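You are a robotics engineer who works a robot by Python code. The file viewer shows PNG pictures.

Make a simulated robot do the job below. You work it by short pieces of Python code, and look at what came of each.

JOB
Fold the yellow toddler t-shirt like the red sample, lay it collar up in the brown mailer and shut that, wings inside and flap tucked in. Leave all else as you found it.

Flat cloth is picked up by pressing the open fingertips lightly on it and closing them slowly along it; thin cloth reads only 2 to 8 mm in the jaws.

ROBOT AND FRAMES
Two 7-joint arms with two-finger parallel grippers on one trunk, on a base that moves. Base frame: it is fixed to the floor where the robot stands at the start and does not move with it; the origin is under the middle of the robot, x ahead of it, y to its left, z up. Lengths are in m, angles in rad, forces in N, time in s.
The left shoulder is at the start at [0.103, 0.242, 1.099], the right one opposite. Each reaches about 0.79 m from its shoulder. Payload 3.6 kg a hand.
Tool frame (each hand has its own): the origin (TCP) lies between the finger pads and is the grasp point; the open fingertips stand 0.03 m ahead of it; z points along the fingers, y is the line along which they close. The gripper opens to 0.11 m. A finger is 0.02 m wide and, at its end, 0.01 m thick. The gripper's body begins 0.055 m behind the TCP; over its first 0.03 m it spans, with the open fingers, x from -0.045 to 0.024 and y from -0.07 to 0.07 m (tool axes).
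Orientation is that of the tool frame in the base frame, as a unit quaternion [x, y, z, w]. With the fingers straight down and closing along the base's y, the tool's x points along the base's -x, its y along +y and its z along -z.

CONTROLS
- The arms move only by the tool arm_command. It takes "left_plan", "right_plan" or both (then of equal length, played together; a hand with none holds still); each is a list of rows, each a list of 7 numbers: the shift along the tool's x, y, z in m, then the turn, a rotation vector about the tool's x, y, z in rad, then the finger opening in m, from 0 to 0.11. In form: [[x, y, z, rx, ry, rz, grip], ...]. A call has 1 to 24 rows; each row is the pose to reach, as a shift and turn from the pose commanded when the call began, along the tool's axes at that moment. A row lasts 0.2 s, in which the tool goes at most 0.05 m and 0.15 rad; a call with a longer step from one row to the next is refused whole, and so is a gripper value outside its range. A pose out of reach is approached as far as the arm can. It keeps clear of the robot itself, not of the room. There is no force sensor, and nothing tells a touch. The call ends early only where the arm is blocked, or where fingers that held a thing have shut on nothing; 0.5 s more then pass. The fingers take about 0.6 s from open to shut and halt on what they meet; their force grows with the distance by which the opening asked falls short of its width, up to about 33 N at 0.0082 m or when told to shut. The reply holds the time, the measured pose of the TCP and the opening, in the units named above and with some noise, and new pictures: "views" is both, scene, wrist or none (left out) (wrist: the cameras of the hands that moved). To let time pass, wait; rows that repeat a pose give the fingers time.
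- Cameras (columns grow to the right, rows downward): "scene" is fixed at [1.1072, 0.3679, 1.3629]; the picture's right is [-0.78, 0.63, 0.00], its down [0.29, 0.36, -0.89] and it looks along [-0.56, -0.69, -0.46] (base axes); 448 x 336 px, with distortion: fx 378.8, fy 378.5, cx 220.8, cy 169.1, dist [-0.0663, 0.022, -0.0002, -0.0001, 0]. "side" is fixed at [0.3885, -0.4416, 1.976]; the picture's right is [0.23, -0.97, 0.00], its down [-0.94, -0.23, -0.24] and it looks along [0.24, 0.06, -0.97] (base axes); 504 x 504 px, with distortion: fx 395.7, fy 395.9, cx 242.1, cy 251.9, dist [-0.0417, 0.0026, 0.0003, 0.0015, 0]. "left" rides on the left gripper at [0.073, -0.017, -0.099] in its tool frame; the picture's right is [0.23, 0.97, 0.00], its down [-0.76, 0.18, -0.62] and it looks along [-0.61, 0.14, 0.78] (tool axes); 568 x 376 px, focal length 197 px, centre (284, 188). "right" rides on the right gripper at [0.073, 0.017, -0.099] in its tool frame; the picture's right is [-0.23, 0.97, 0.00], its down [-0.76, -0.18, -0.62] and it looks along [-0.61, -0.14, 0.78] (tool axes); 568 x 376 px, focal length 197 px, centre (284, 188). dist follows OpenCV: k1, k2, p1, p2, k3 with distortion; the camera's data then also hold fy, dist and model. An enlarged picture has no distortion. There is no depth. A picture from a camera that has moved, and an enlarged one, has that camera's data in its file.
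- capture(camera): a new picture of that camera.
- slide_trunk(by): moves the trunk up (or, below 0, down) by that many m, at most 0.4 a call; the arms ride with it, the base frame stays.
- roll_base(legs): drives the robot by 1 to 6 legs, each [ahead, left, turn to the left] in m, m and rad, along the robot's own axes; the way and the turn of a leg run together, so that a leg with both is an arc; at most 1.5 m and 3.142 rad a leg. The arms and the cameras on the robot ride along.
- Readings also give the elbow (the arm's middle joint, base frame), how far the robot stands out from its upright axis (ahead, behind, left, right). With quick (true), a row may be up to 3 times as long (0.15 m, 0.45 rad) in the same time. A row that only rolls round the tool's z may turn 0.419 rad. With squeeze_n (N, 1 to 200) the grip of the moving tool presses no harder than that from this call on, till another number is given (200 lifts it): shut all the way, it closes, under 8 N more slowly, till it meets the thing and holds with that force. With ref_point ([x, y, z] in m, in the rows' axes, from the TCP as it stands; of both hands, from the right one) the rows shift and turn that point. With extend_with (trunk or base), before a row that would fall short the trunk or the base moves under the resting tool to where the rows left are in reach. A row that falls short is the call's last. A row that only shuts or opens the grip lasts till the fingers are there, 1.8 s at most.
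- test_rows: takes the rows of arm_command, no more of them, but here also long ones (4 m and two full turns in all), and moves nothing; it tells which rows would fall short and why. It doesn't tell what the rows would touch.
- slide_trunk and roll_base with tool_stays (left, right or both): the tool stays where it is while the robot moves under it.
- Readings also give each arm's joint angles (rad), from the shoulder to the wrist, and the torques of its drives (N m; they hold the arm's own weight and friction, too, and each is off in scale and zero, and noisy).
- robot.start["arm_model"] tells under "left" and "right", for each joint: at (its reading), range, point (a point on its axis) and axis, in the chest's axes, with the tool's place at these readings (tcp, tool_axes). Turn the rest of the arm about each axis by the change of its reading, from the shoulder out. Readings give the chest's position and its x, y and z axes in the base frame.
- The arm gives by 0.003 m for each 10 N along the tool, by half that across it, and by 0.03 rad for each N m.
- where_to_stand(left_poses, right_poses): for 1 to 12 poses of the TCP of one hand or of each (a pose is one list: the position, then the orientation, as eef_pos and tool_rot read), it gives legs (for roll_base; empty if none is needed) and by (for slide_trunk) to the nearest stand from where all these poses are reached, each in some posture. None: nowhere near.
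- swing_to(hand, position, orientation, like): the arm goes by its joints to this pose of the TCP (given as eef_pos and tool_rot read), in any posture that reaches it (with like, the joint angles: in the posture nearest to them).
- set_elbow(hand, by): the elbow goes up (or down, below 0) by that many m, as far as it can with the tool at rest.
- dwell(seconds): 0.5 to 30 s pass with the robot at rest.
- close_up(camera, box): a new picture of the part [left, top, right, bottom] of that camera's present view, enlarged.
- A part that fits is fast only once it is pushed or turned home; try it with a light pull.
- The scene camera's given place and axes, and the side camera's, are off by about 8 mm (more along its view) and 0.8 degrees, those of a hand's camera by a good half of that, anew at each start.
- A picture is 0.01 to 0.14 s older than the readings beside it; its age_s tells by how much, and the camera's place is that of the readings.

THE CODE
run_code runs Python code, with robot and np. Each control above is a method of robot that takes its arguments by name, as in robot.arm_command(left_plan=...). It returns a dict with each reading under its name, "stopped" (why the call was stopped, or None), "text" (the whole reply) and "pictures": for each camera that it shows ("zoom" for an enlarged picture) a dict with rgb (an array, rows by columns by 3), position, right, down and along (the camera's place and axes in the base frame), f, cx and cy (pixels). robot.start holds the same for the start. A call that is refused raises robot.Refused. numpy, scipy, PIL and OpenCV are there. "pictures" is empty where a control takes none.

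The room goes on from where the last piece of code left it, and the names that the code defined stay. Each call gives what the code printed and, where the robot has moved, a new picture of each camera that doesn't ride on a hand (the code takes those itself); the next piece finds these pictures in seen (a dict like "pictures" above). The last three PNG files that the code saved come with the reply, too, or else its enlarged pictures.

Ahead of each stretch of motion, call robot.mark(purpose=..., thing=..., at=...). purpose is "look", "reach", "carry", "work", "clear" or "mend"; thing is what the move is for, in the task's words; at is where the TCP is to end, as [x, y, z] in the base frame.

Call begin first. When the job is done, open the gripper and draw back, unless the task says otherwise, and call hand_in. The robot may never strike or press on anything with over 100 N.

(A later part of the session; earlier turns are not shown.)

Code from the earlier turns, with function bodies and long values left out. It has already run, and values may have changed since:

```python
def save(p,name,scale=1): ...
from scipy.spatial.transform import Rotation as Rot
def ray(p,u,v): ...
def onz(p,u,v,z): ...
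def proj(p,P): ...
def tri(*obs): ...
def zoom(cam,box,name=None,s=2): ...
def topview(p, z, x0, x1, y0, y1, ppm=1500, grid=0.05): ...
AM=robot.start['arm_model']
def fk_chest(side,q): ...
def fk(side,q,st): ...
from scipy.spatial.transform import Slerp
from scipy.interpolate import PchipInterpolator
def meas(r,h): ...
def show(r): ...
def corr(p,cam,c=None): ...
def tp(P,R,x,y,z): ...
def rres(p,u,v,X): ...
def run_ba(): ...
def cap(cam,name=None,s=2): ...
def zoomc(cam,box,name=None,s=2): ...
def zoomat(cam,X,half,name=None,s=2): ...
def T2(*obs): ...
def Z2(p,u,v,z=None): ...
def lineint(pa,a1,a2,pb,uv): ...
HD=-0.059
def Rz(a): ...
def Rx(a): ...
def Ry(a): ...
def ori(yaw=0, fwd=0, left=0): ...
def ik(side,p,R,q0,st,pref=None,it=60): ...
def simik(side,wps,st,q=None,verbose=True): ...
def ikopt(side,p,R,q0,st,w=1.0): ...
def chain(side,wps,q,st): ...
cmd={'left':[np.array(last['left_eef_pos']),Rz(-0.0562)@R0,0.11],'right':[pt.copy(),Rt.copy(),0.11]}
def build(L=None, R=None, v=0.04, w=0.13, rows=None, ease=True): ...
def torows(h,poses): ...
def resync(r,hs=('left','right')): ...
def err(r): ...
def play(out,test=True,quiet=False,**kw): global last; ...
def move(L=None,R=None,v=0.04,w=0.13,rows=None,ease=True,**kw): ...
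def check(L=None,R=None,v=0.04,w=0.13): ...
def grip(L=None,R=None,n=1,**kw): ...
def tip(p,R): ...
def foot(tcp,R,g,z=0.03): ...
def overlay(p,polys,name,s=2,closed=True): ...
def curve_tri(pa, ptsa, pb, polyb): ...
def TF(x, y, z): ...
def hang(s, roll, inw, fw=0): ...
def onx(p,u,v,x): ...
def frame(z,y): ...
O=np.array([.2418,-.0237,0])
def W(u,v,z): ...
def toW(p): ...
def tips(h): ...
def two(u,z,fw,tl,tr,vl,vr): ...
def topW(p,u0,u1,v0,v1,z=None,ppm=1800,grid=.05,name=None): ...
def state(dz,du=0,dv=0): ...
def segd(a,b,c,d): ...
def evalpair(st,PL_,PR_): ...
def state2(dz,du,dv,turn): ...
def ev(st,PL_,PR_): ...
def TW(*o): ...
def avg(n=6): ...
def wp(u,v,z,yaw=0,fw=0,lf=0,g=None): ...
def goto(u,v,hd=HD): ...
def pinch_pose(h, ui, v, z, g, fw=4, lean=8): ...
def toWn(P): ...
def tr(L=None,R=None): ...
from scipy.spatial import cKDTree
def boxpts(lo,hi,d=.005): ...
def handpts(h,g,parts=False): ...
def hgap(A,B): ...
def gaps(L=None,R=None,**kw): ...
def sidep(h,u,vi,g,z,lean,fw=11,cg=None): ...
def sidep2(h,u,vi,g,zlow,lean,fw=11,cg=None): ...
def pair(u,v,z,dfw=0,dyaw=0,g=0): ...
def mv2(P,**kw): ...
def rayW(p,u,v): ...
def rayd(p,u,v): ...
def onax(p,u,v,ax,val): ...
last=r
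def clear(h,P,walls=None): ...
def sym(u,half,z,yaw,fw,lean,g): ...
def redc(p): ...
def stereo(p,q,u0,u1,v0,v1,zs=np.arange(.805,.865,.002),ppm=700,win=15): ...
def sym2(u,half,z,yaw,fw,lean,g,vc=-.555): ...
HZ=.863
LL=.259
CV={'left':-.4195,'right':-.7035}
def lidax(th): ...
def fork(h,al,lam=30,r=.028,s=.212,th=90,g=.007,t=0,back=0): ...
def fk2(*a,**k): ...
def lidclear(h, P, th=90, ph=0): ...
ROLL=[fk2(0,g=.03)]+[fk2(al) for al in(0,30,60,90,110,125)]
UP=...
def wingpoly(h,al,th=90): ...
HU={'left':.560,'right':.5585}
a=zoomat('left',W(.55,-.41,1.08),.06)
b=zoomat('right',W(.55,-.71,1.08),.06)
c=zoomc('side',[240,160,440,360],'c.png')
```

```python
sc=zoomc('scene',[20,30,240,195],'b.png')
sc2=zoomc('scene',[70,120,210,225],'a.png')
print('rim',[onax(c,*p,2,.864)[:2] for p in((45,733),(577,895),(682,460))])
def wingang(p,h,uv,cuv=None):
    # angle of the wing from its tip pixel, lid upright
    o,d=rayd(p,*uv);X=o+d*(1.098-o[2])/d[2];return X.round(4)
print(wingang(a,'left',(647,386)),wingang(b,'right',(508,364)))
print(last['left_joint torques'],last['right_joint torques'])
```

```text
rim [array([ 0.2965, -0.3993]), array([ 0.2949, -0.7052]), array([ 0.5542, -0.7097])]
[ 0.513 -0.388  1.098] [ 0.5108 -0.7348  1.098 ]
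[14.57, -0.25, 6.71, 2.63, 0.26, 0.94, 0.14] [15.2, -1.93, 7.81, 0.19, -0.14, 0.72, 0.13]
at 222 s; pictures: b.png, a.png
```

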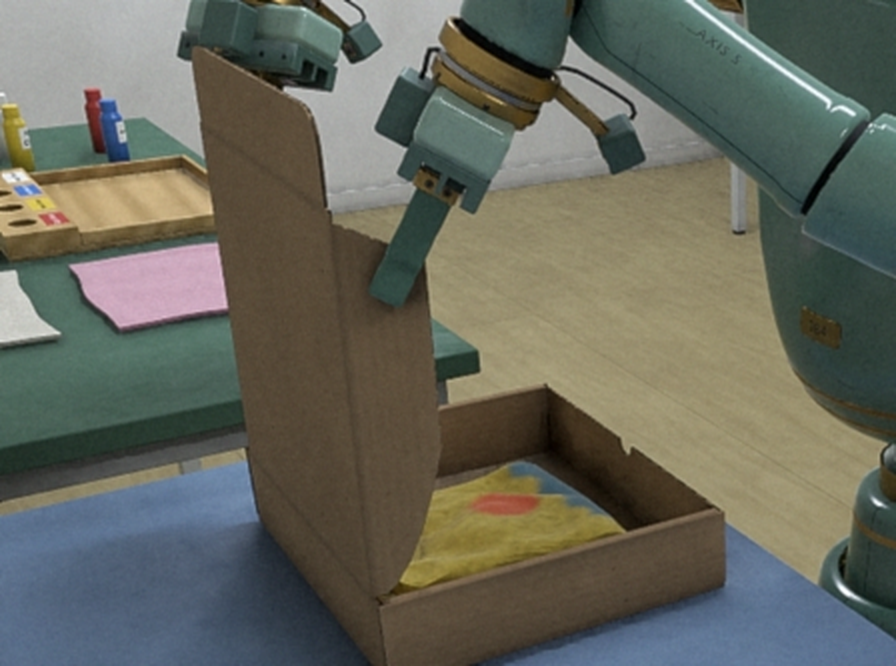

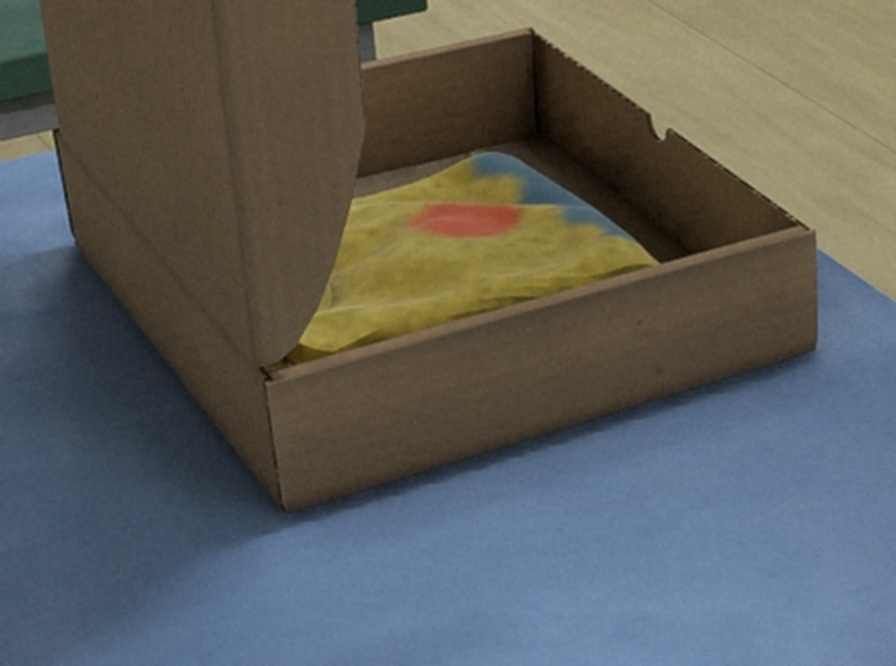

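```python
CV={'left':-.4175,'right':-.7015};HU={'left':.559,'right':.5565}
P=[fk2(al,g=.008) for al in(75,90,104,117)]
print([round(hgap(*p),3) for p in P],lidclear('left',P[-1][0]))
r=mv2(P,w=.11)
a=zoomat('left',W(.53,-.43,1.08),.06);overlay(a,[wingpoly('left',110)],'a.png')
b=zoomat('right',W(.53,-.69,1.08),.06);overlay(b,[wingpoly('right',110)],'b.png')
c=zoomc('side',[240,160,440,360],'c.png')
```

```text
[np.float64(0.175), np.float64(0.144), np.float64(0.096), np.float64(0.029)] (0.013, 'tip-1')
t 224.2 rows 10
left at [ 0.736  -0.4885  1.1008] d(mm) [ 0.2  2.2 -0.2] dR [-0.    -0.002  0.003] open 0.0082 q [ 1.63  0.41 -1.27  1.63  1.86 -2.37  2.42] tau [15.49, -2.31, 7.14, 0.78]
right at [ 0.7191 -0.736   1.1002] d(mm) [ 0.2 -1.  -0.8] dR [ 0.004 -0.004  0.004] open 0.0071 q [ 2.09  0.34 -1.91  1.59  1.93 -1.7   2.22] tau [16.24, -1.53, 6.97, -2.42]
at 224 s; pictures: scene, side, a.png, b.png, c.png
```

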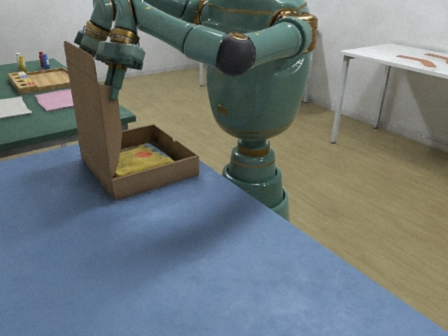

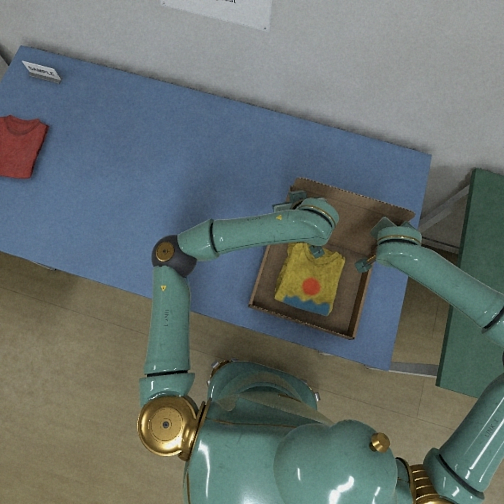

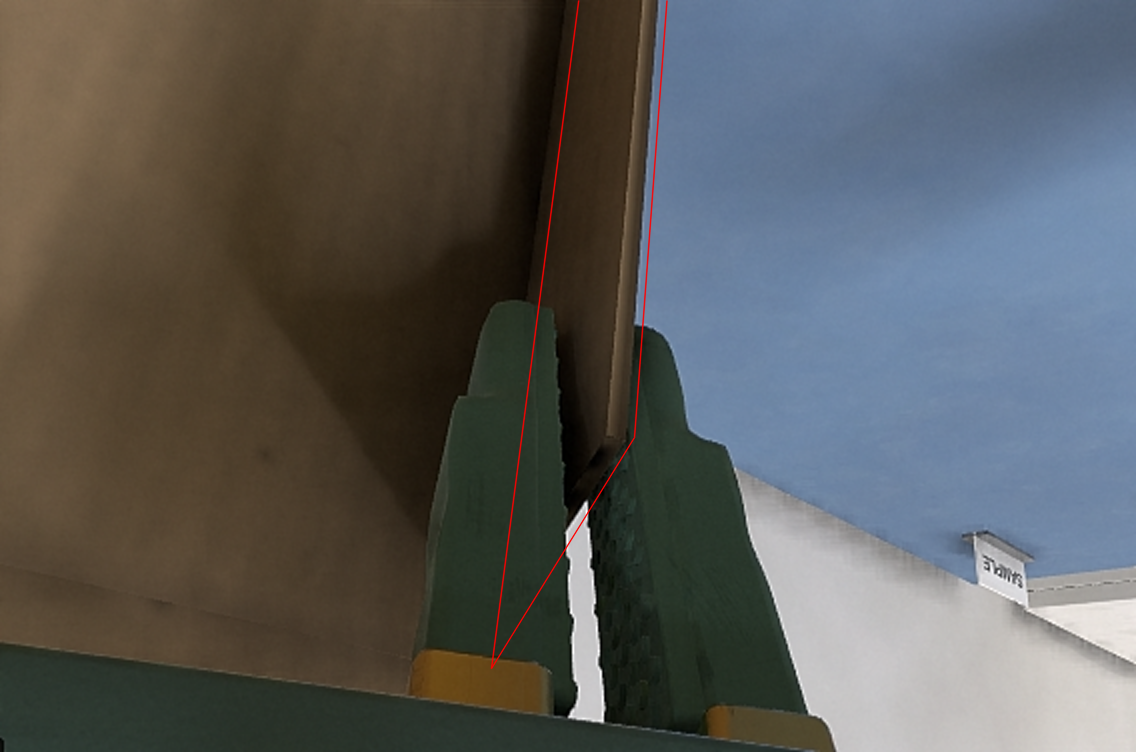

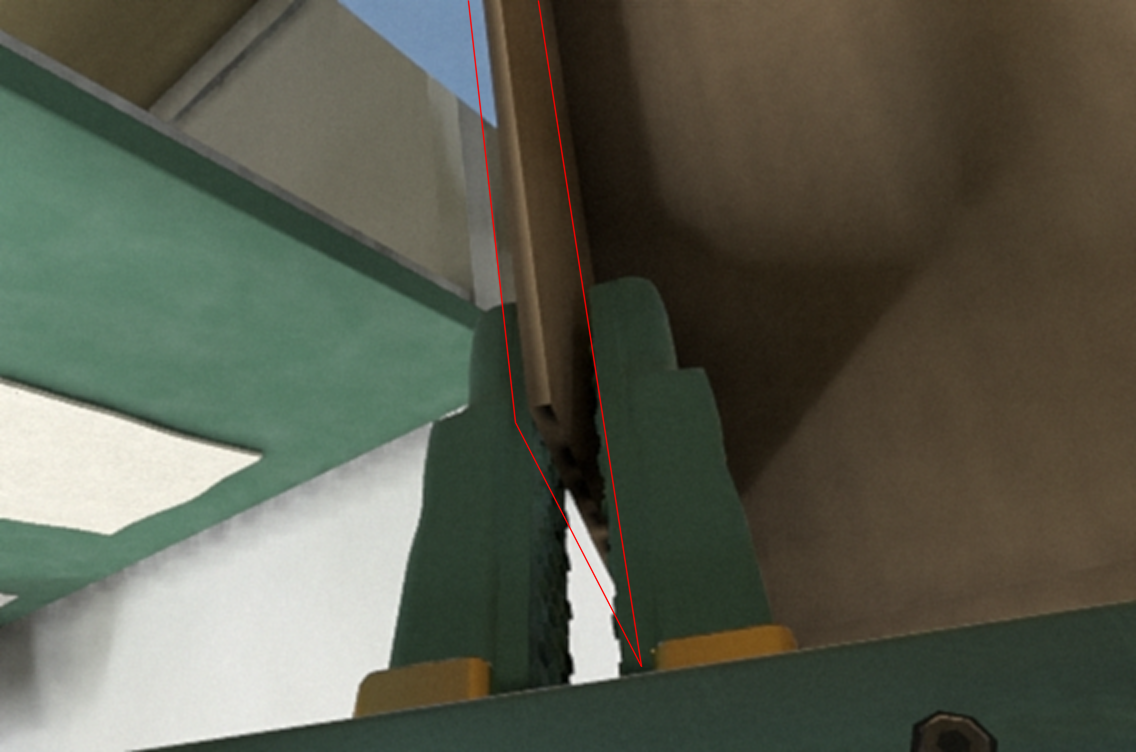

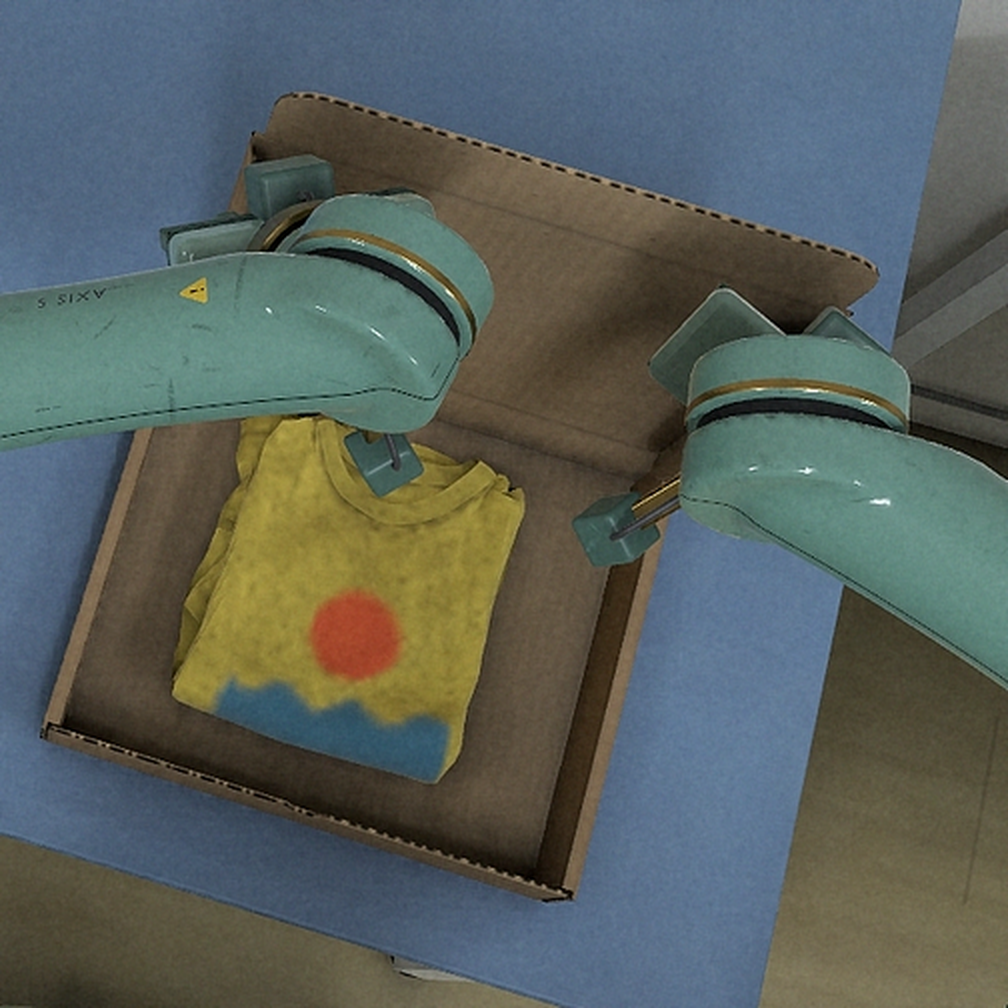

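```python
r=mv2([fk2(92,g=.038,t=.004)],rows=6)
a=zoomat('left',W(.53,-.42,1.08),.06);overlay(a,[wingpoly('left',90),wingpoly('left',70)],'a.png')
b=zoomat('right',W(.53,-.70,1.08),.06);overlay(b,[wingpoly('right',90),wingpoly('right',70)],'b.png')
c=zoomc('scene',[20,30,240,195],'c.png')
```

```text
t 225.9 rows 6
left at [ 0.7324 -0.4666  1.1009] d(mm) [ 0.1  1.8 -0.1] dR [-0.004 -0.003  0.   ] open 0.038 q [ 1.45  0.55 -1.03  1.78  1.71 -2.21  1.82] tau [15.29, -0.93, 6.89, 0.83]
right at [ 0.7128 -0.7564  1.101 ] d(mm) [0.  0.3 0. ] dR [ 0.001  0.001 -0.001] open 0.038 q [ 2.01  0.56 -1.78  1.74  1.78 -1.55  1.72] tau [15.69, -0.54, 7.24, -1.27]
at 226 s; pictures: scene, side, a.png, b.png, c.png
```

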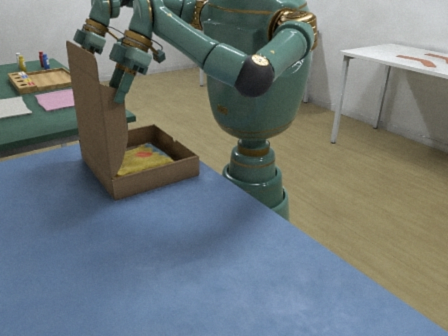

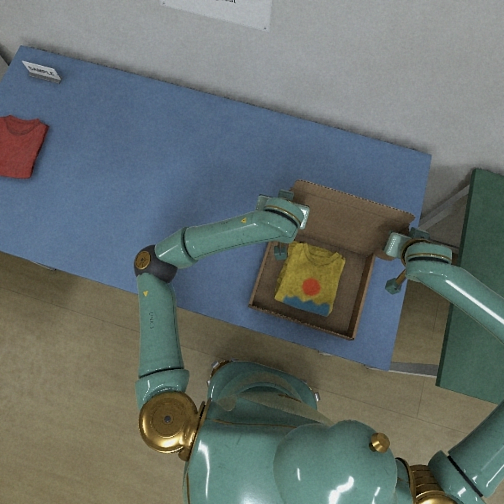

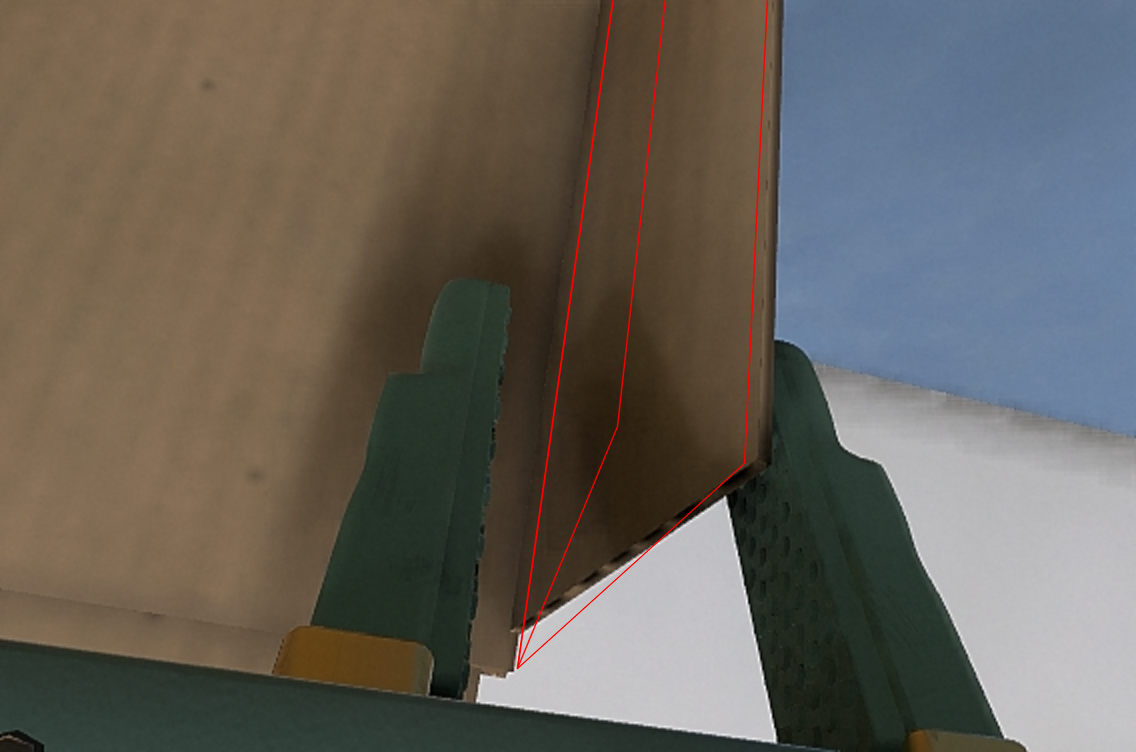

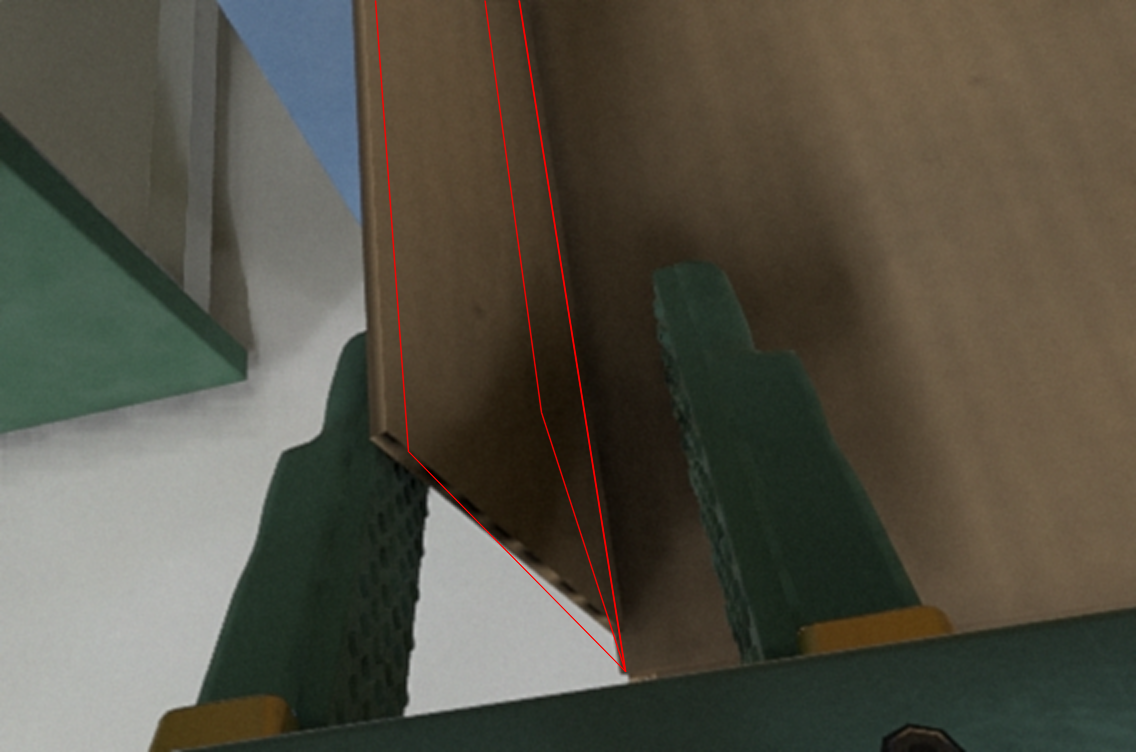

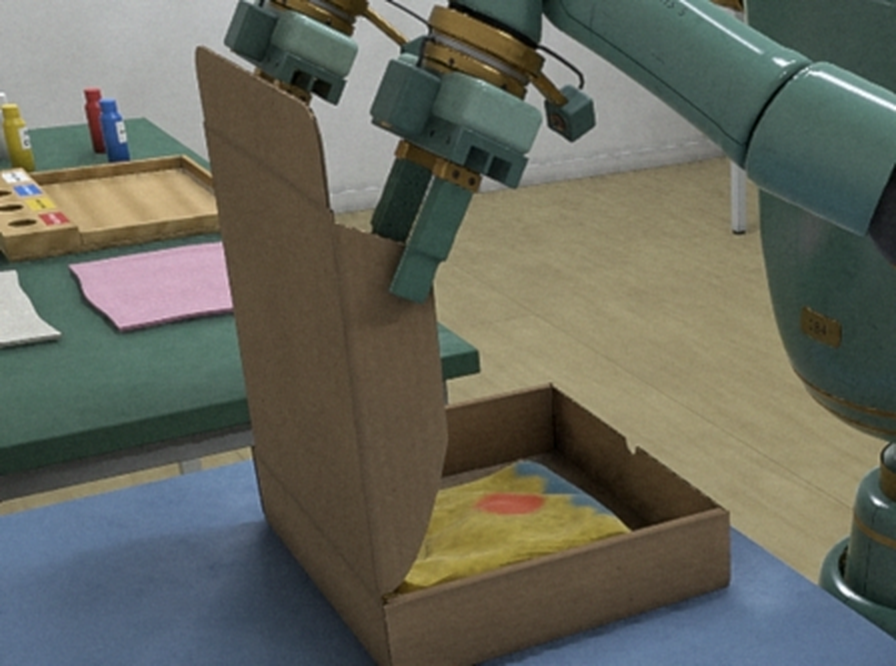

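```python
BX=dict(u=.5575,v=-.5565,yaw=-.8)   # hinge centre and turn (deg) of the mailer in W
HWL=.142;FLP=.058;DEP=.2635
def Bm(p,B=None):
    B=B or BX;return np.array([B['u'],B['v'],0])+np.array(p,float)@Rz(np.radians(B['yaw'])).T
def BW(p,B=None): return Bm(p,B)@Rz(HD).T+O
def lidp(s,y,w,th):
    es,en=lidax(th);return np.array([0,y,HZ])+s*es+w*en
WP=((0,0),(.003,.008),(.035,.029),(.073,.043),(.116,.052),(.14,.054),(.235,.054),(.254,0))
def model(th,aL,aR,ph,B=None):
    out=[]
    for sg,al in((1,aL),(-1,aR)):
        a_=np.radians(al);out.append([lidp(s,sg*(HWL+w*np.cos(a_)),w*np.sin(a_),th) for s,w in WP])
    out.append([lidp(0,HWL,0,th),lidp(LL,HWL,0,th),lidp(LL,-HWL,0,th),lidp(0,-HWL,0,th)])
    f=np.radians(ph);out.append([lidp(LL+r_*np.cos(f),y,r_*np.sin(f),th) for r_,y in((0,.136),(.04,.136),(.053,.131),(.058,.118),(.058,-.118),(.053,-.131),(.04,-.136),(0,-.136))])
    out.append([(0,.153,.864),(-DEP,.153,.864),(-DEP,-.153,.864),(0,-.153,.864)])
    out.append([(0,.1445,.864),(-DEP+.003,.1445,.864),(-DEP+.003,-.1445,.864),(0,-.1445,.864)])
    return [BW(np.array(o),B) for o in out]
c=zoomc('side',[240,160,440,360]);overlay(c,model(90,66,66,0),'a.png')
sc=zoomc('scene',[20,30,240,195]);overlay(sc,model(90,66,66,0),'b.png')
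a=cap('left');overlay(a,model(90,66,66,0)[:2]+model(90,66,66,0)[2:4],'c.png')
```

```text
at 226 s; pictures: a.png, b.png, c.png
```

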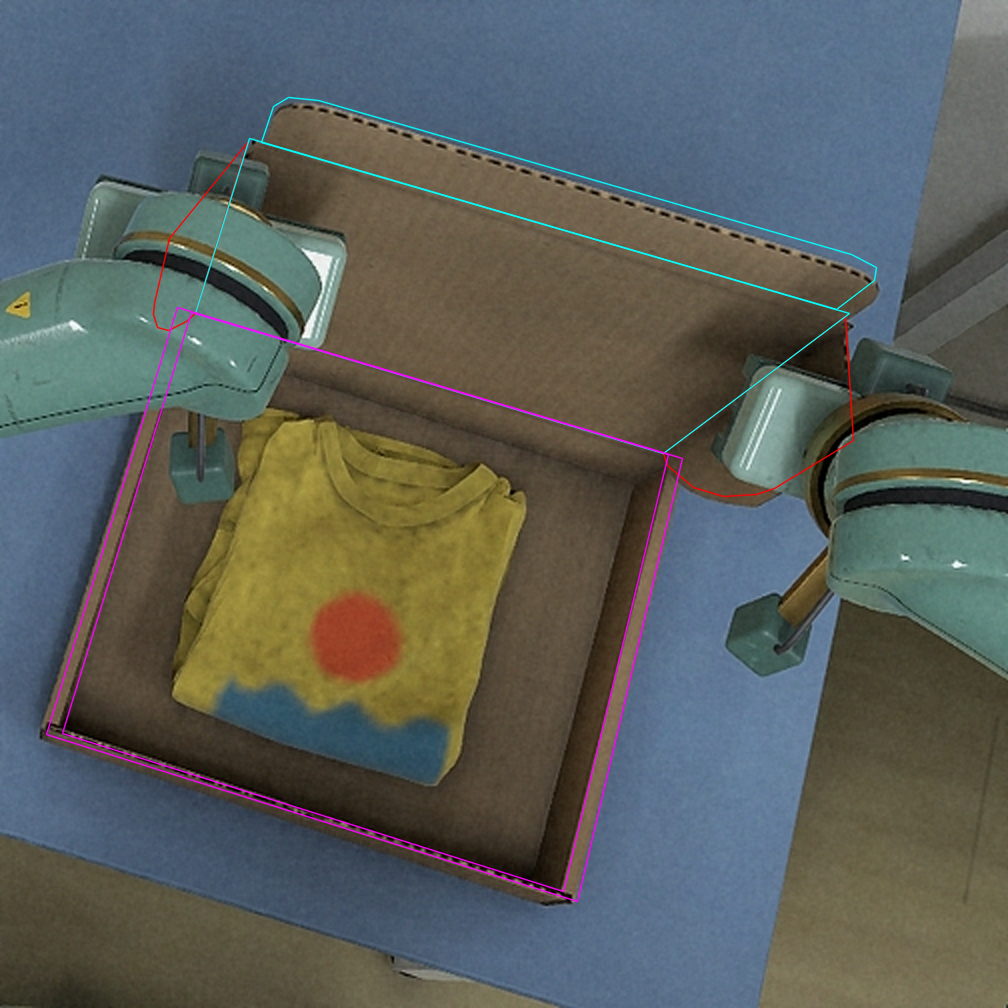

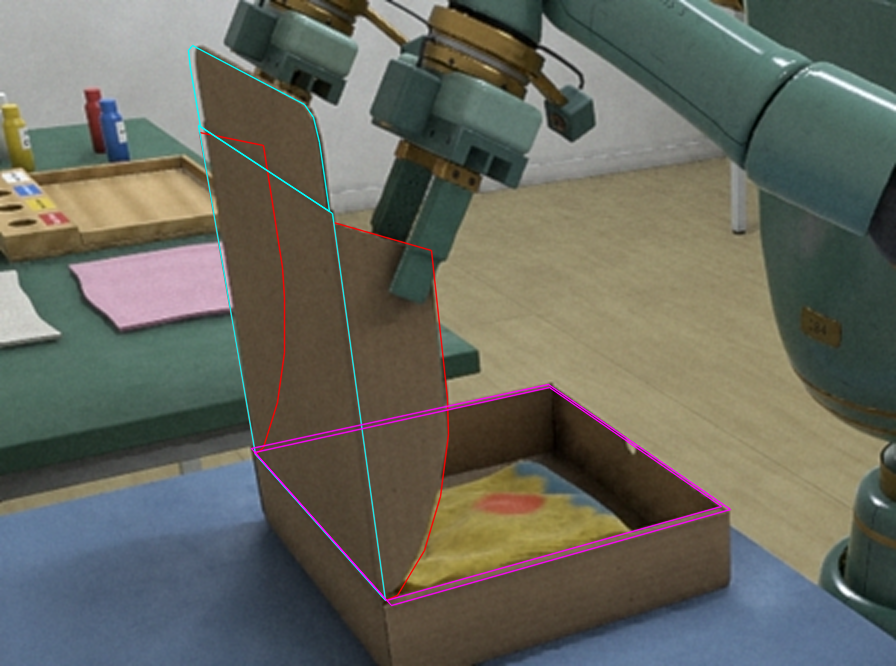

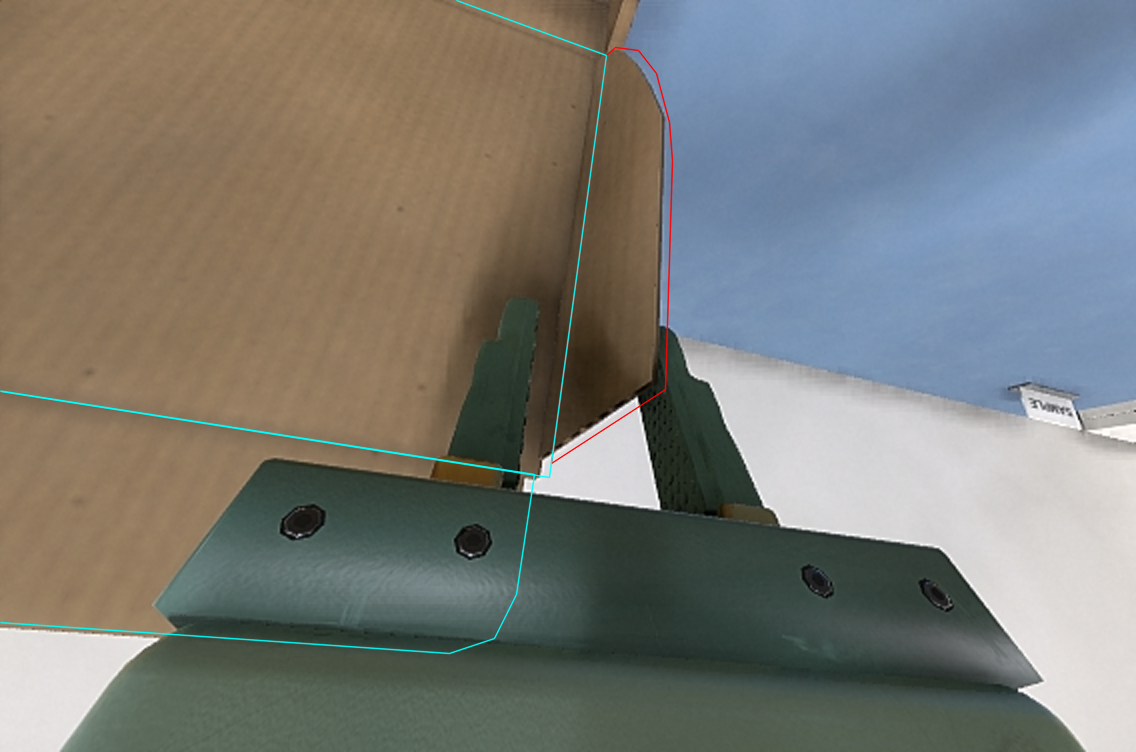

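```python
HB=dict(u=.5565,v=-.560,yaw=0.)   # the mailer as the hands see it
SG={'left':1,'right':-1};HS=('left','right')
def byC(h,C,R,g): return (C-R@np.array([-.01,SG[h]*g/2,.03]),R,g)
def Cof(h,P): return P[0]+P[1]@np.array([-.01,SG[h]*P[2]/2,.03])
SC,WC,YC=.208,.021,.137
def Cpt(h,th,yc=None): return BW(lidp(SC,SG[h]*(yc or YC),WC,th),HB)
def Rcd(h,fw,psi,lam):
    # closing axis: near finger -> far finger; psi>0 puts the near finger inward; lam leans the hand outward
    s=SG[h];f,p_,l=np.radians([fw,psi,lam])
    d=np.array([np.cos(f)*np.cos(p_),s*np.sin(p_),np.sin(f)*np.cos(p_)]);z0=np.array([np.sin(f),0,-np.cos(f)])
    x0=np.cross(s*d,z0);z=np.cos(l)*z0-np.sin(l)*x0;y=s*d
    return Rz(HD+np.radians(HB['yaw']))@np.stack([np.cross(y,z),y,z],1)
def surf(th,al,ph,B=None,d=.004):
    S={}
    S['lid']=[lidp(s,y,0,th) for s in np.arange(0,LL+1e-6,LL/64) for y in np.linspace(-HWL,HWL,72)]
    f=np.radians(ph);S['flap']=[lidp(LL+r_*np.cos(f),y,r_*np.sin(f),th) for r_ in np.linspace(0,FLP,15) for y in np.linspace(-.136,.136,69)]
    a_=np.radians(al);S['wing']=[lidp(s,sg*(HWL+w*np.cos(a_)),w*np.sin(a_),th) for sg in(1,-1) for w in np.linspace(0,.054,19) for s in np.arange(np.interp(w,[0,.029,.043,.052,.054],[0,.035,.073,.116,.14]),.254-.35*w,.003)]
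    S['rim']=[(-x,y,.865) for x in np.linspace(0,DEP,67) for y in(.153,.149,.1445,-.1445,-.149,-.153)]+[(-DEP+e,y,z) for y in np.linspace(-.153,.153,77) for e,z in((0,.865),(.003,.865),(0,.86),(0,.855))]
    return {k:cKDTree(BW(np.array(v),B or HB)) for k,v in S.items()}
def clr(h,P,S):
    far='%+d'%SG[h];o={}
    for k,Q in handpts(h,P[2],True).items():
        nm=k if k[-1]!='1' else ('far' if k[-2:]==far else 'near')
        X=P[0]+Q@P[1].T
        for sk,T in S.items():
            key=(nm if nm in('far','near') else 'body')+'-'+sk;o[key]=min(o.get(key,9),T.query(X)[0].min())
    return {k:int(round(v*1000)) for k,v in o.items() if v<.016}
print([toW(Cof(h,cmd[h])) for h in HS],[toW(Cpt(h,90)) for h in HS])
def rollp(al,g,yc=None): return [byC(h,Cpt(h,90,yc),fork(h,al)[1],g) for h in HS]
A=[rollp(88,.04,.143),rollp(70,.046,.138),rollp(40,.056),rollp(12,.066),[byC(h,Cpt(h,90),Rcd(h,-4,-8,30),.072) for h in HS]]
S=surf(90,98,0)
for p in A: print(clr('left',p[0],S),round(hgap(*p),3))
def lowp(th,fw,psi,lam,g): return [byC(h,Cpt(h,th),Rcd(h,fw,psi,lam),g) for h in HS]
Bs=[(80,-6,-8,30,.074),(70,-9,-8,30,.076),(60,-13,-8,30,.078),(50,-18,-8,29,.08),(40,-24,-8,26,.082),(30,-31,-8,22,.084),(22,-37,-7,18,.086),(16.5,-40,-4,16,.088)]
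for b_ in Bs: print(b_,clr('left',lowp(*b_)[0],surf(b_[0],98,0)))
Bp=[lowp(*b_) for b_ in Bs]
def flapp(h,th,ph,rd=.035,yd=.108,lam=15,extra=0,C=None):
    C=Cpt(h,th) if C is None else C;f=np.radians(ph);es,en=lidax(th);n=Rz(HD+np.radians(HB['yaw']))@(np.sin(f)*es-np.cos(f)*en)
    D0=BW(lidp(LL+rd*np.cos(f),SG[h]*yd,rd*np.sin(f),th),HB)+.0015*n;dl=0
    for it in range(4):
        D=D0+(dl+extra)*n;d=Rz(-HD-np.radians(HB['yaw']))@(C-D);g=np.linalg.norm(d);d/=g
        fw=np.degrees(np.arctan2(d[2],d[0]));psi=np.degrees(np.arcsin(SG[h]*d[1]));R=Rcd(h,fw,psi,lam)
        dl=-min(0,min((R@np.array([x,-SG[h]*y,0]))@n for x in(0,.02) for y in(0,.01)))
    return byC(h,C,R,float(g)),(round(fw),round(psi),round(g,3))
Fp=[]
for ph,ex in((0,.008),(0,0),(20,0),(40,0),(60,0),(80,0),(95,0),(105,0)):
    p=[flapp(h,16.5,ph,extra=ex) for h in HS];Fp.append([x[0] for x in p]);print(ph,p[0][1],clr('left',p[0][0],surf(16.5,98,ph)),round(hgap(*Fp[-1]),3))
for th in(13,10):
    p=[flapp(h,th,103) for h in HS];Fp.append([x[0] for x in p]);print(th,p[0][1],clr('left',p[0][0],surf(th,98,103)),round(hgap(*Fp[-1]),3))
ALL=A+Bp+Fp;print(len(ALL),tr([p[0] for p in ALL],[p[1] for p in ALL]))
simik('left',[p[0] for p in ALL[4::2]],last);simik('right',[p[1] for p in ALL[4::2]],last)
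```

```text
[array([ 0.5389, -0.3952,  1.08  ]), array([ 0.5364, -0.7238,  1.08  ])] [array([ 0.5355, -0.423 ,  1.071 ]), array([ 0.5355, -0.697 ,  1.071 ])]
{'far-wing': 4} 0.108
{'far-wing': 1} 0.122
{'far-lid': 14, 'far-wing': 1} 0.189
{'far-lid': 11, 'far-wing': 1} 0.242
{'far-lid': 5, 'far-wing': 1} 0.271
(80, -6, -8, 30, 0.074) {'far-lid': 4, 'far-wing': 1}
(70, -9, -8, 30, 0.076) {'far-lid': 4, 'far-wing': 1}
(60, -13, -8, 30, 0.078) {'far-lid': 4, 'far-wing': 0}
(50, -18, -8, 29, 0.08) {'far-lid': 3, 'far-wing': 0}
(40, -24, -8, 26, 0.082) {'far-lid': 2, 'far-wing': 0}
(30, -31, -8, 22, 0.084) {'far-lid': 2, 'far-wing': 1}
(22, -37, -7, 18, 0.086) {'far-lid': 2, 'far-wing': 0, 'near-flap': 12}
(16.5, -40, -4, 16, 0.088) {'far-lid': 2, 'far-wing': 0, 'near-flap': 16}
0 (-38, 17, np.float64(0.097)) {'far-lid': 1, 'far-wing': 1, 'near-flap': 10} 0.209
0 (-33, 18, np.float64(0.094)) {'far-lid': 1, 'far-wing': 0, 'near-flap': 2} 0.209
20 (-25, 19, np.float64(0.091)) {'far-lid': 1, 'far-wing': 1, 'near-flap': 2} 0.209
40 (-16, 20, np.float64(0.084)) {'far-lid': 1, 'far-wing': 0, 'near-flap': 2} 0.208
60 (-10, 22, np.float64(0.076)) {'far-lid': 1, 'far-wing': 0, 'near-flap': 2} 0.206
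80 (-4, 26, np.float64(0.067)) {'far-lid': 1, 'far-wing': 1, 'near-flap': 2} 0.199
95 (-1, 29, np.float64(0.059)) {'far-lid': 1, 'far-wing': 1, 'near-lid': 13, 'near-flap': 2} 0.191
105 (0, 33, np.float64(0.054)) {'far-lid': 2, 'far-wing': 1, 'near-lid': 8, 'near-flap': 2} 0.184
13 (4, 32, np.float64(0.055)) {'far-lid': 2, 'far-wing': 1, 'near-lid': 9, 'near-flap': 2, 'near-rim': 15} 0.185
10 (7, 32, np.float64(0.055)) {'far-lid': 2, 'far-wing': 1, 'far-rim': 7, 'near-lid': 9, 'near-flap': 2, 'near-rim': 2} 0.185
23 every row is in reach
left [ 0.722 -0.447  1.094] q [ 1.37  0.49 -0.73  1.25  2.48 -2.41 -0.05] err 0.000 elbow [ 0.52 -0.24  1.13]
left [ 0.653 -0.443  1.077] q [ 1.26  0.65 -0.76  1.58  2.59 -2.32  0.1 ] err 0.000 elbow [ 0.49 -0.19  1.11]
left [ 0.597 -0.44   1.04 ] q [ 1.14  0.74 -0.8   1.75  2.65 -2.26  0.18] err 0.000 elbow [ 0.47 -0.17  1.09]
left [ 0.563 -0.44   0.989] q [ 1.12  0.73 -0.97  1.71  2.74 -2.31  0.25] err 0.000 elbow [ 0.47 -0.17  1.08]
left [ 0.553 -0.445  0.949] q [ 1.14  0.66 -1.12  1.61  2.77 -2.37  0.33] err 0.000 elbow [ 0.47 -0.19  1.07]
left [ 0.54  -0.463  0.952] q [ 1.14  0.7  -1.12  1.83  2.49 -2.16  0.68] err 0.000 elbow [ 0.47 -0.18  1.08]
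left [ 0.531 -0.463  0.94 ] q [ 1.01  0.76 -1.03  2.09  2.12 -2.05  0.71] err 0.000 elbow [ 0.45 -0.16  1.06]
left [ 0.532 -0.463  0.931] q [ 0.91  0.79 -0.99  2.25  1.8  -1.98  0.79] err 0.000 elbow [ 0.43 -0.16  1.05]
left [ 0.535 -0.465  0.928] q [ 0.88  0.79 -1.    2.3   1.67 -1.97  0.91] err 0.000 elbow [ 0.42 -0.16  1.04]
left [ 0.529 -0.464  0.901] q [ 0.73  0.8  -1.    2.35  1.4  -1.88  0.83] err 0.000 elbow [ 0.4  -0.15  1.02]
right [ 0.703 -0.778  1.094] q [ 1.7   0.58 -1.38  1.21  2.6  -1.88 -0.44] err 0.000 elbow [ 0.46 -1.    1.21]
right [ 0.633 -0.774  1.077] q [ 1.66  0.75 -1.4   1.55  2.62 -1.79 -0.31] err 0.000 elbow [ 0.43 -1.04  1.2 ]
right [ 0.577 -0.77   1.04 ] q [ 1.6   0.82 -1.45  1.72  2.65 -1.75 -0.23] err 0.000 elbow [ 0.42 -1.05  1.18]
right [ 0.544 -0.766  0.989] q [ 1.55  0.76 -1.58  1.68  2.73 -1.84 -0.16] err 0.000 elbow [ 0.43 -1.04  1.17]
right [ 0.534 -0.76   0.949] q [ 1.52  0.65 -1.68  1.57  2.78 -1.91 -0.08] err 0.000 elbow [ 0.45 -1.01  1.15]
right [ 0.524 -0.741  0.952] q [ 1.61  0.69 -1.74  1.8   2.51 -1.65  0.31] err 0.000 elbow [ 0.44 -1.02  1.17]
right [ 0.515 -0.74   0.94 ] q [ 1.6   0.78 -1.73  2.06  2.08 -1.45  0.46] err 0.000 elbow [ 0.42 -1.05  1.17]
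right [ 0.515 -0.739  0.931] q [ 1.57  0.82 -1.75  2.22  1.71 -1.38  0.7 ] err 0.000 elbow [ 0.42 -1.05  1.17]
right [ 0.519 -0.738  0.928] q [ 1.56  0.82 -1.76  2.27  1.57 -1.39  0.9 ] err 0.000 elbow [ 0.42 -1.05  1.17]
right [ 0.513 -0.738  0.901] q [ 1.46  0.82 -1.8   2.31  1.3  -1.38  0.97] err 0.000 elbow [ 0.41 -1.05  1.14]
at 226 s; pictures: scene, side
```

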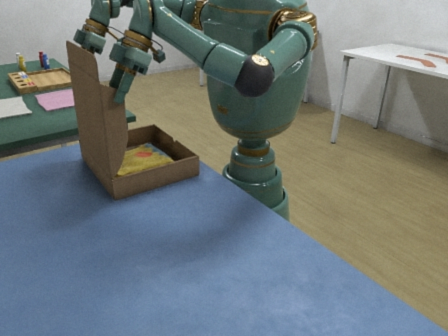

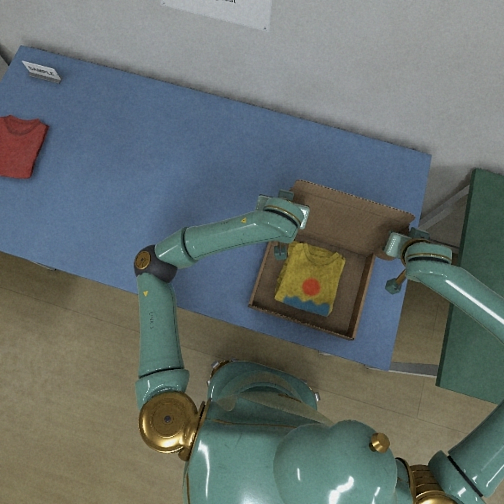

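```python
SC=.206
def movec(keys,n,ease=True,dry=False,durs=None,**kw):
    # keys: list of [left pose,right pose]; the far fingertip's corner, not the TCP, is interpolated
    out={}
    K={h:[tuple(cmd[h])]+[k[i] for k in keys] for i,h in enumerate(HS)}
    d=durs or [max(max(np.linalg.norm(Cof(h,K[h][j+1])-Cof(h,K[h][j]))/.02,Rot.from_matrix(K[h][j+1][1]@K[h][j][1].T).magnitude()/.12,.3) for h in HS) for j in range(len(keys))]
    T=np.r_[0,np.cumsum(d)];s=np.arange(1,n+1)/n
    if ease: s=.7*s+.3*(1-np.cos(np.pi*s))/2
    t=np.clip(s*T[-1],0,T[-1])
    for h in HS:
        Cs=np.array([Cof(h,k) for k in K[h]])
        C=PchipInterpolator(T,Cs)(t) if len(T)>2 else Cs[0]+np.outer(s,Cs[1]-Cs[0])
        Rs=Slerp(T,Rot.from_matrix(np.array([k[1] for k in K[h]])))(t).as_matrix();G=np.interp(t,T,[k[2] for k in K[h]])
        out[h]=[byC(h,c_,R_,float(g_)) for c_,R_,g_ in zip(C,Rs,G)]
        rr=Rot.from_matrix(np.array([K[h][0][1]]+list(Rs)));assert (rr[1:]*rr[:-1].inv()).magnitude().max()<.149,'turn too fast'
    return out if dry else play(out,**kw)
A=[rollp(88,.038,.143),rollp(72,.042,.138),rollp(40,.054),rollp(12,.064),[byC(h,Cpt(h,90),Rcd(h,-4,-8,30),.07) for h in HS]]
r=movec(A,20,durs=[4,3,4.7,4.1,3])
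def look(th,aL,aR,ph,X=None,half=.07):
    global a,b,c
    a=zoomat('left',X[0] if X else Cof('left',cmd['left']),half);overlay(a,model(th,aL,aR,ph,HB)[:4],'a.png')
    b=zoomat('right',X[1] if X else Cof('right',cmd['right']),half);overlay(b,model(th,aL,aR,ph,HB)[:4],'b.png')
look(90,98,98,0);c=zoomc('side',[240,160,440,360],'c.png')
```

```text
t 230.4 rows 20
left at [ 0.7242 -0.4464  1.0915] d(mm) [ 0.9  1.1 -0.6] dR [0.    0.003 0.   ] open 0.0691 q [ 1.39  0.5  -0.77  1.25  2.48 -2.37 -0.09] tau [17.06, 0.23, 5.41, 3.15]
right at [ 0.7042 -0.7767  1.0928] d(mm) [0.4 0.9 0.7] dR [ 0.001 -0.001 -0.001] open 0.0685 q [ 1.7   0.58 -1.37  1.21  2.6  -1.88 -0.44] tau [16.6, -0.57, 6.74, 0.67]
at 231 s; pictures: scene, side, a.png, b.png, c.png
```

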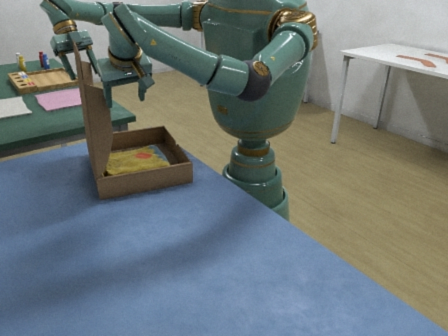

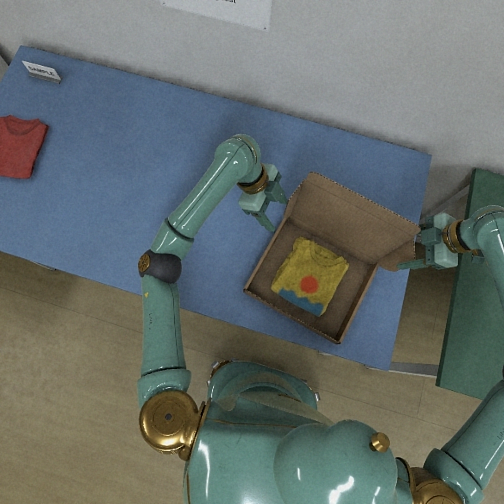

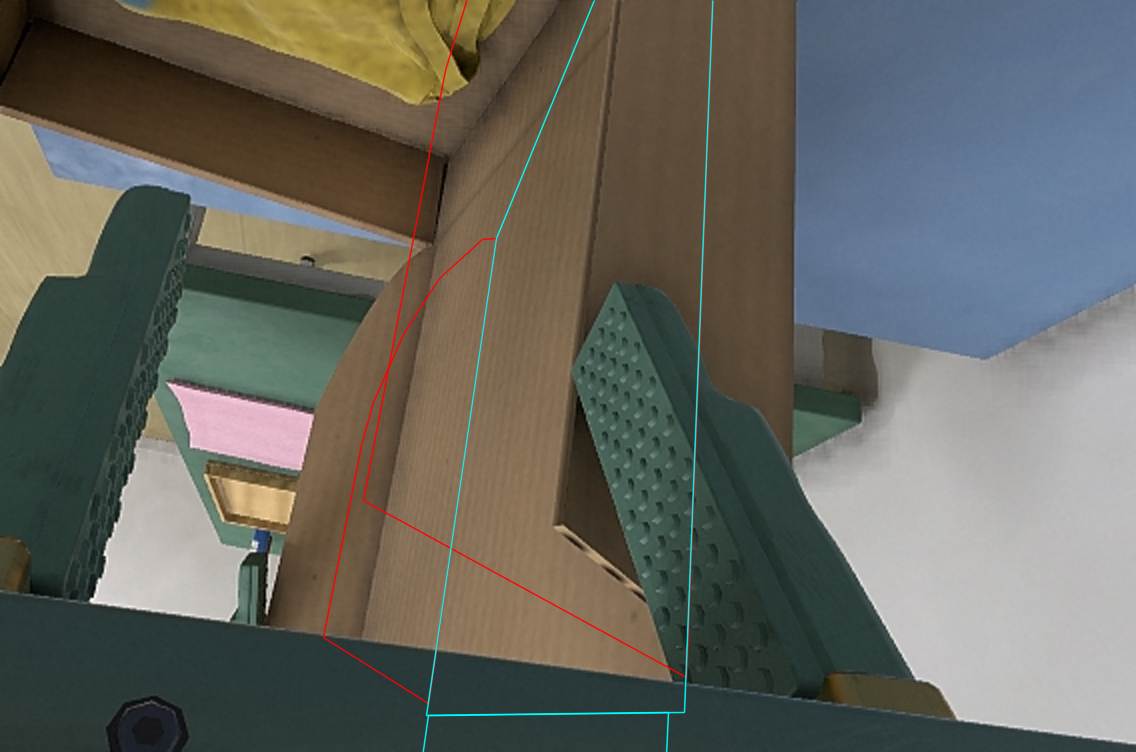

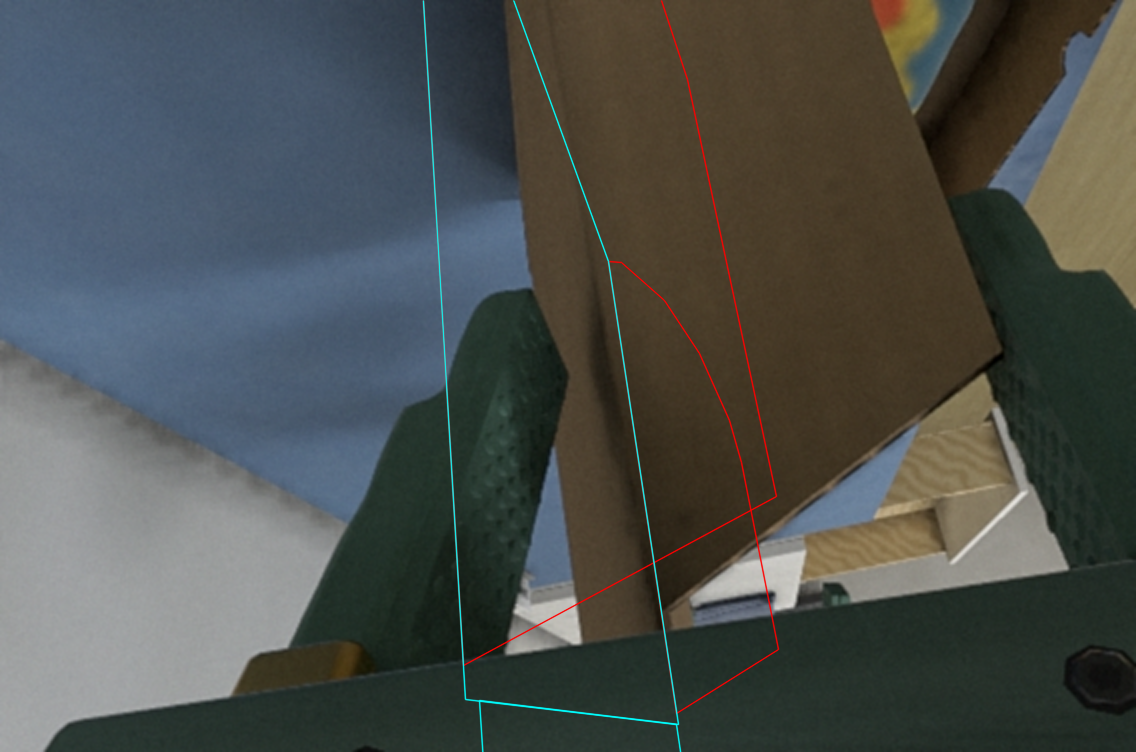

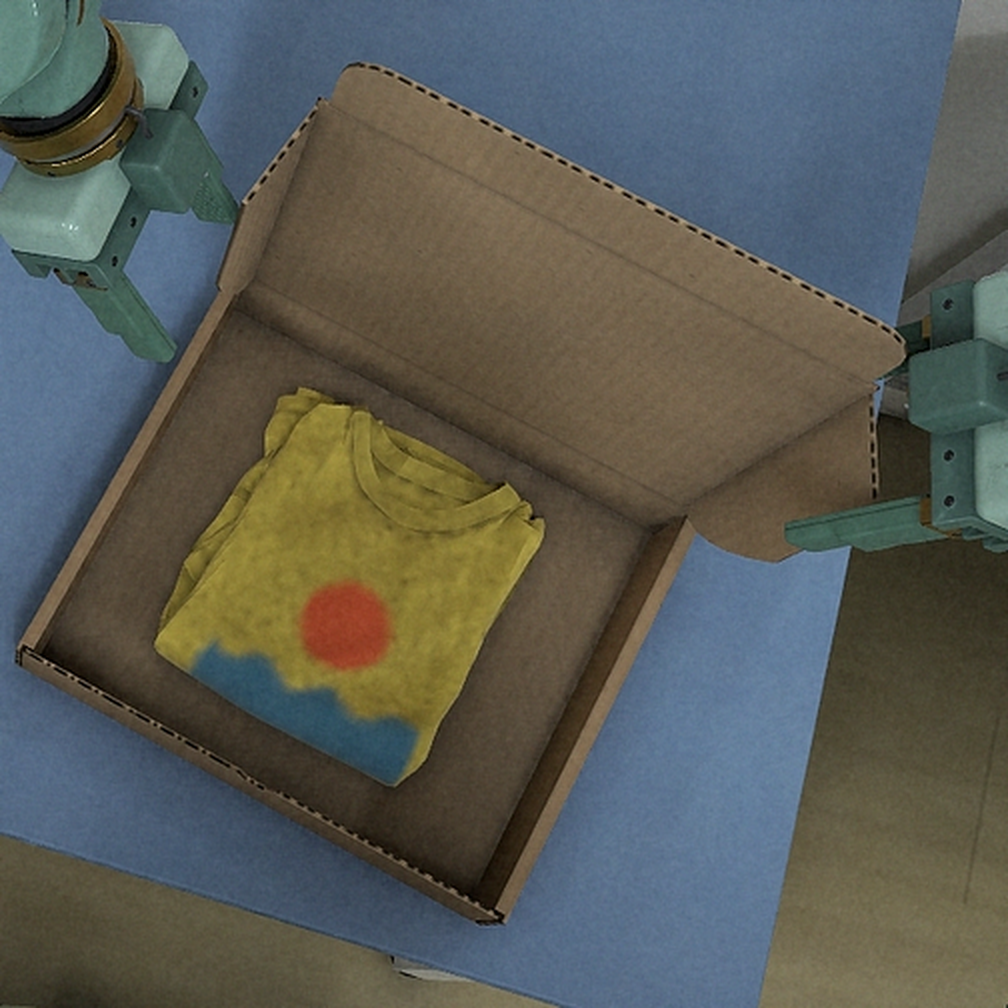

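```python
sc=zoomc('scene',[50,30,230,215],'b.png')
from scipy.optimize import least_squares
def keyp(x):
    B=dict(u=x[0],v=x[1],yaw=x[2]);th,aL,aR,ph=x[3:7];m=model(th,aL,aR,ph,B)
    return {'FL':m[4][1],'FR':m[4][2],'BL':m[4][0],'BR':m[4][3],'lidL':m[2][1],'lidR':m[2][2],'tipL':m[0][6],'tipR':m[1][6],'flapL':m[3][3],'flapR':m[3][4]}
def fit(obs,x0,free=(0,1,2,3,4,5)):
    x0=np.array(x0,float);fr=list(free)
    def f(y):
        x=x0.copy();x[fr]=y;K=keyp(x)
        return np.concatenate([(proj(p,K[k])-np.array(uv)/2)/p['f']*np.linalg.norm(K[k]-p['position'])*1000 for p,k,uv in obs])
    s=least_squares(f,x0[fr]);x=x0.copy();x[fr]=s.x
    print('fit',x.round(4),'res mm',f(s.x).round(1));return x
X=fit([(c,'FL',(17,658)),(c,'FR',(503,922)),(c,'BR',(695,522)),(c,'lidL',(321,98)),(c,'lidR',(880,385)),(c,'tipL',(243,205)),(c,'tipR',(875,497)),(a,'tipL',(557,524)),(b,'tipR',(1002,350))],[.556,-.57,-13,90,95,60,0])
BX=dict(u=X[0],v=X[1],yaw=X[2]);M=model(*X[3:7],BX)
overlay(c,M,'c.png');overlay(sc,M,'b.png')
print('centre',Bm([-DEP/2,0,0]))
S={k:v for k,v in surf(X[3],X[4],0,BX).items()};print('left',clr('left',cmd['left'],S));print('right',clr('right',cmd['right'],surf(X[3],X[5],0,BX)))
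b3=zoomat('right',W(.48,-.73,1.08),.05,'a.png')
```

```text
fit [  0.5566  -0.5776 -12.4693  90.2013  83.533   55.924    0.    ] res mm [-0.8 -0.   0.1  3.2  3.3 -2.7 -2.7 -0.3 -1.6 -1.5  0.8 -0.2  1.   6.5  1.4  2.1 -3.   2.5]
centre [ 0.4279601  -0.54918793  0.        ]
left {'far-wing': 0}
right {'body-flap': 3, 'near-wing': 5, 'far-lid': 5, 'far-wing': 11}
at 231 s; pictures: c.png, b.png, a.png
```

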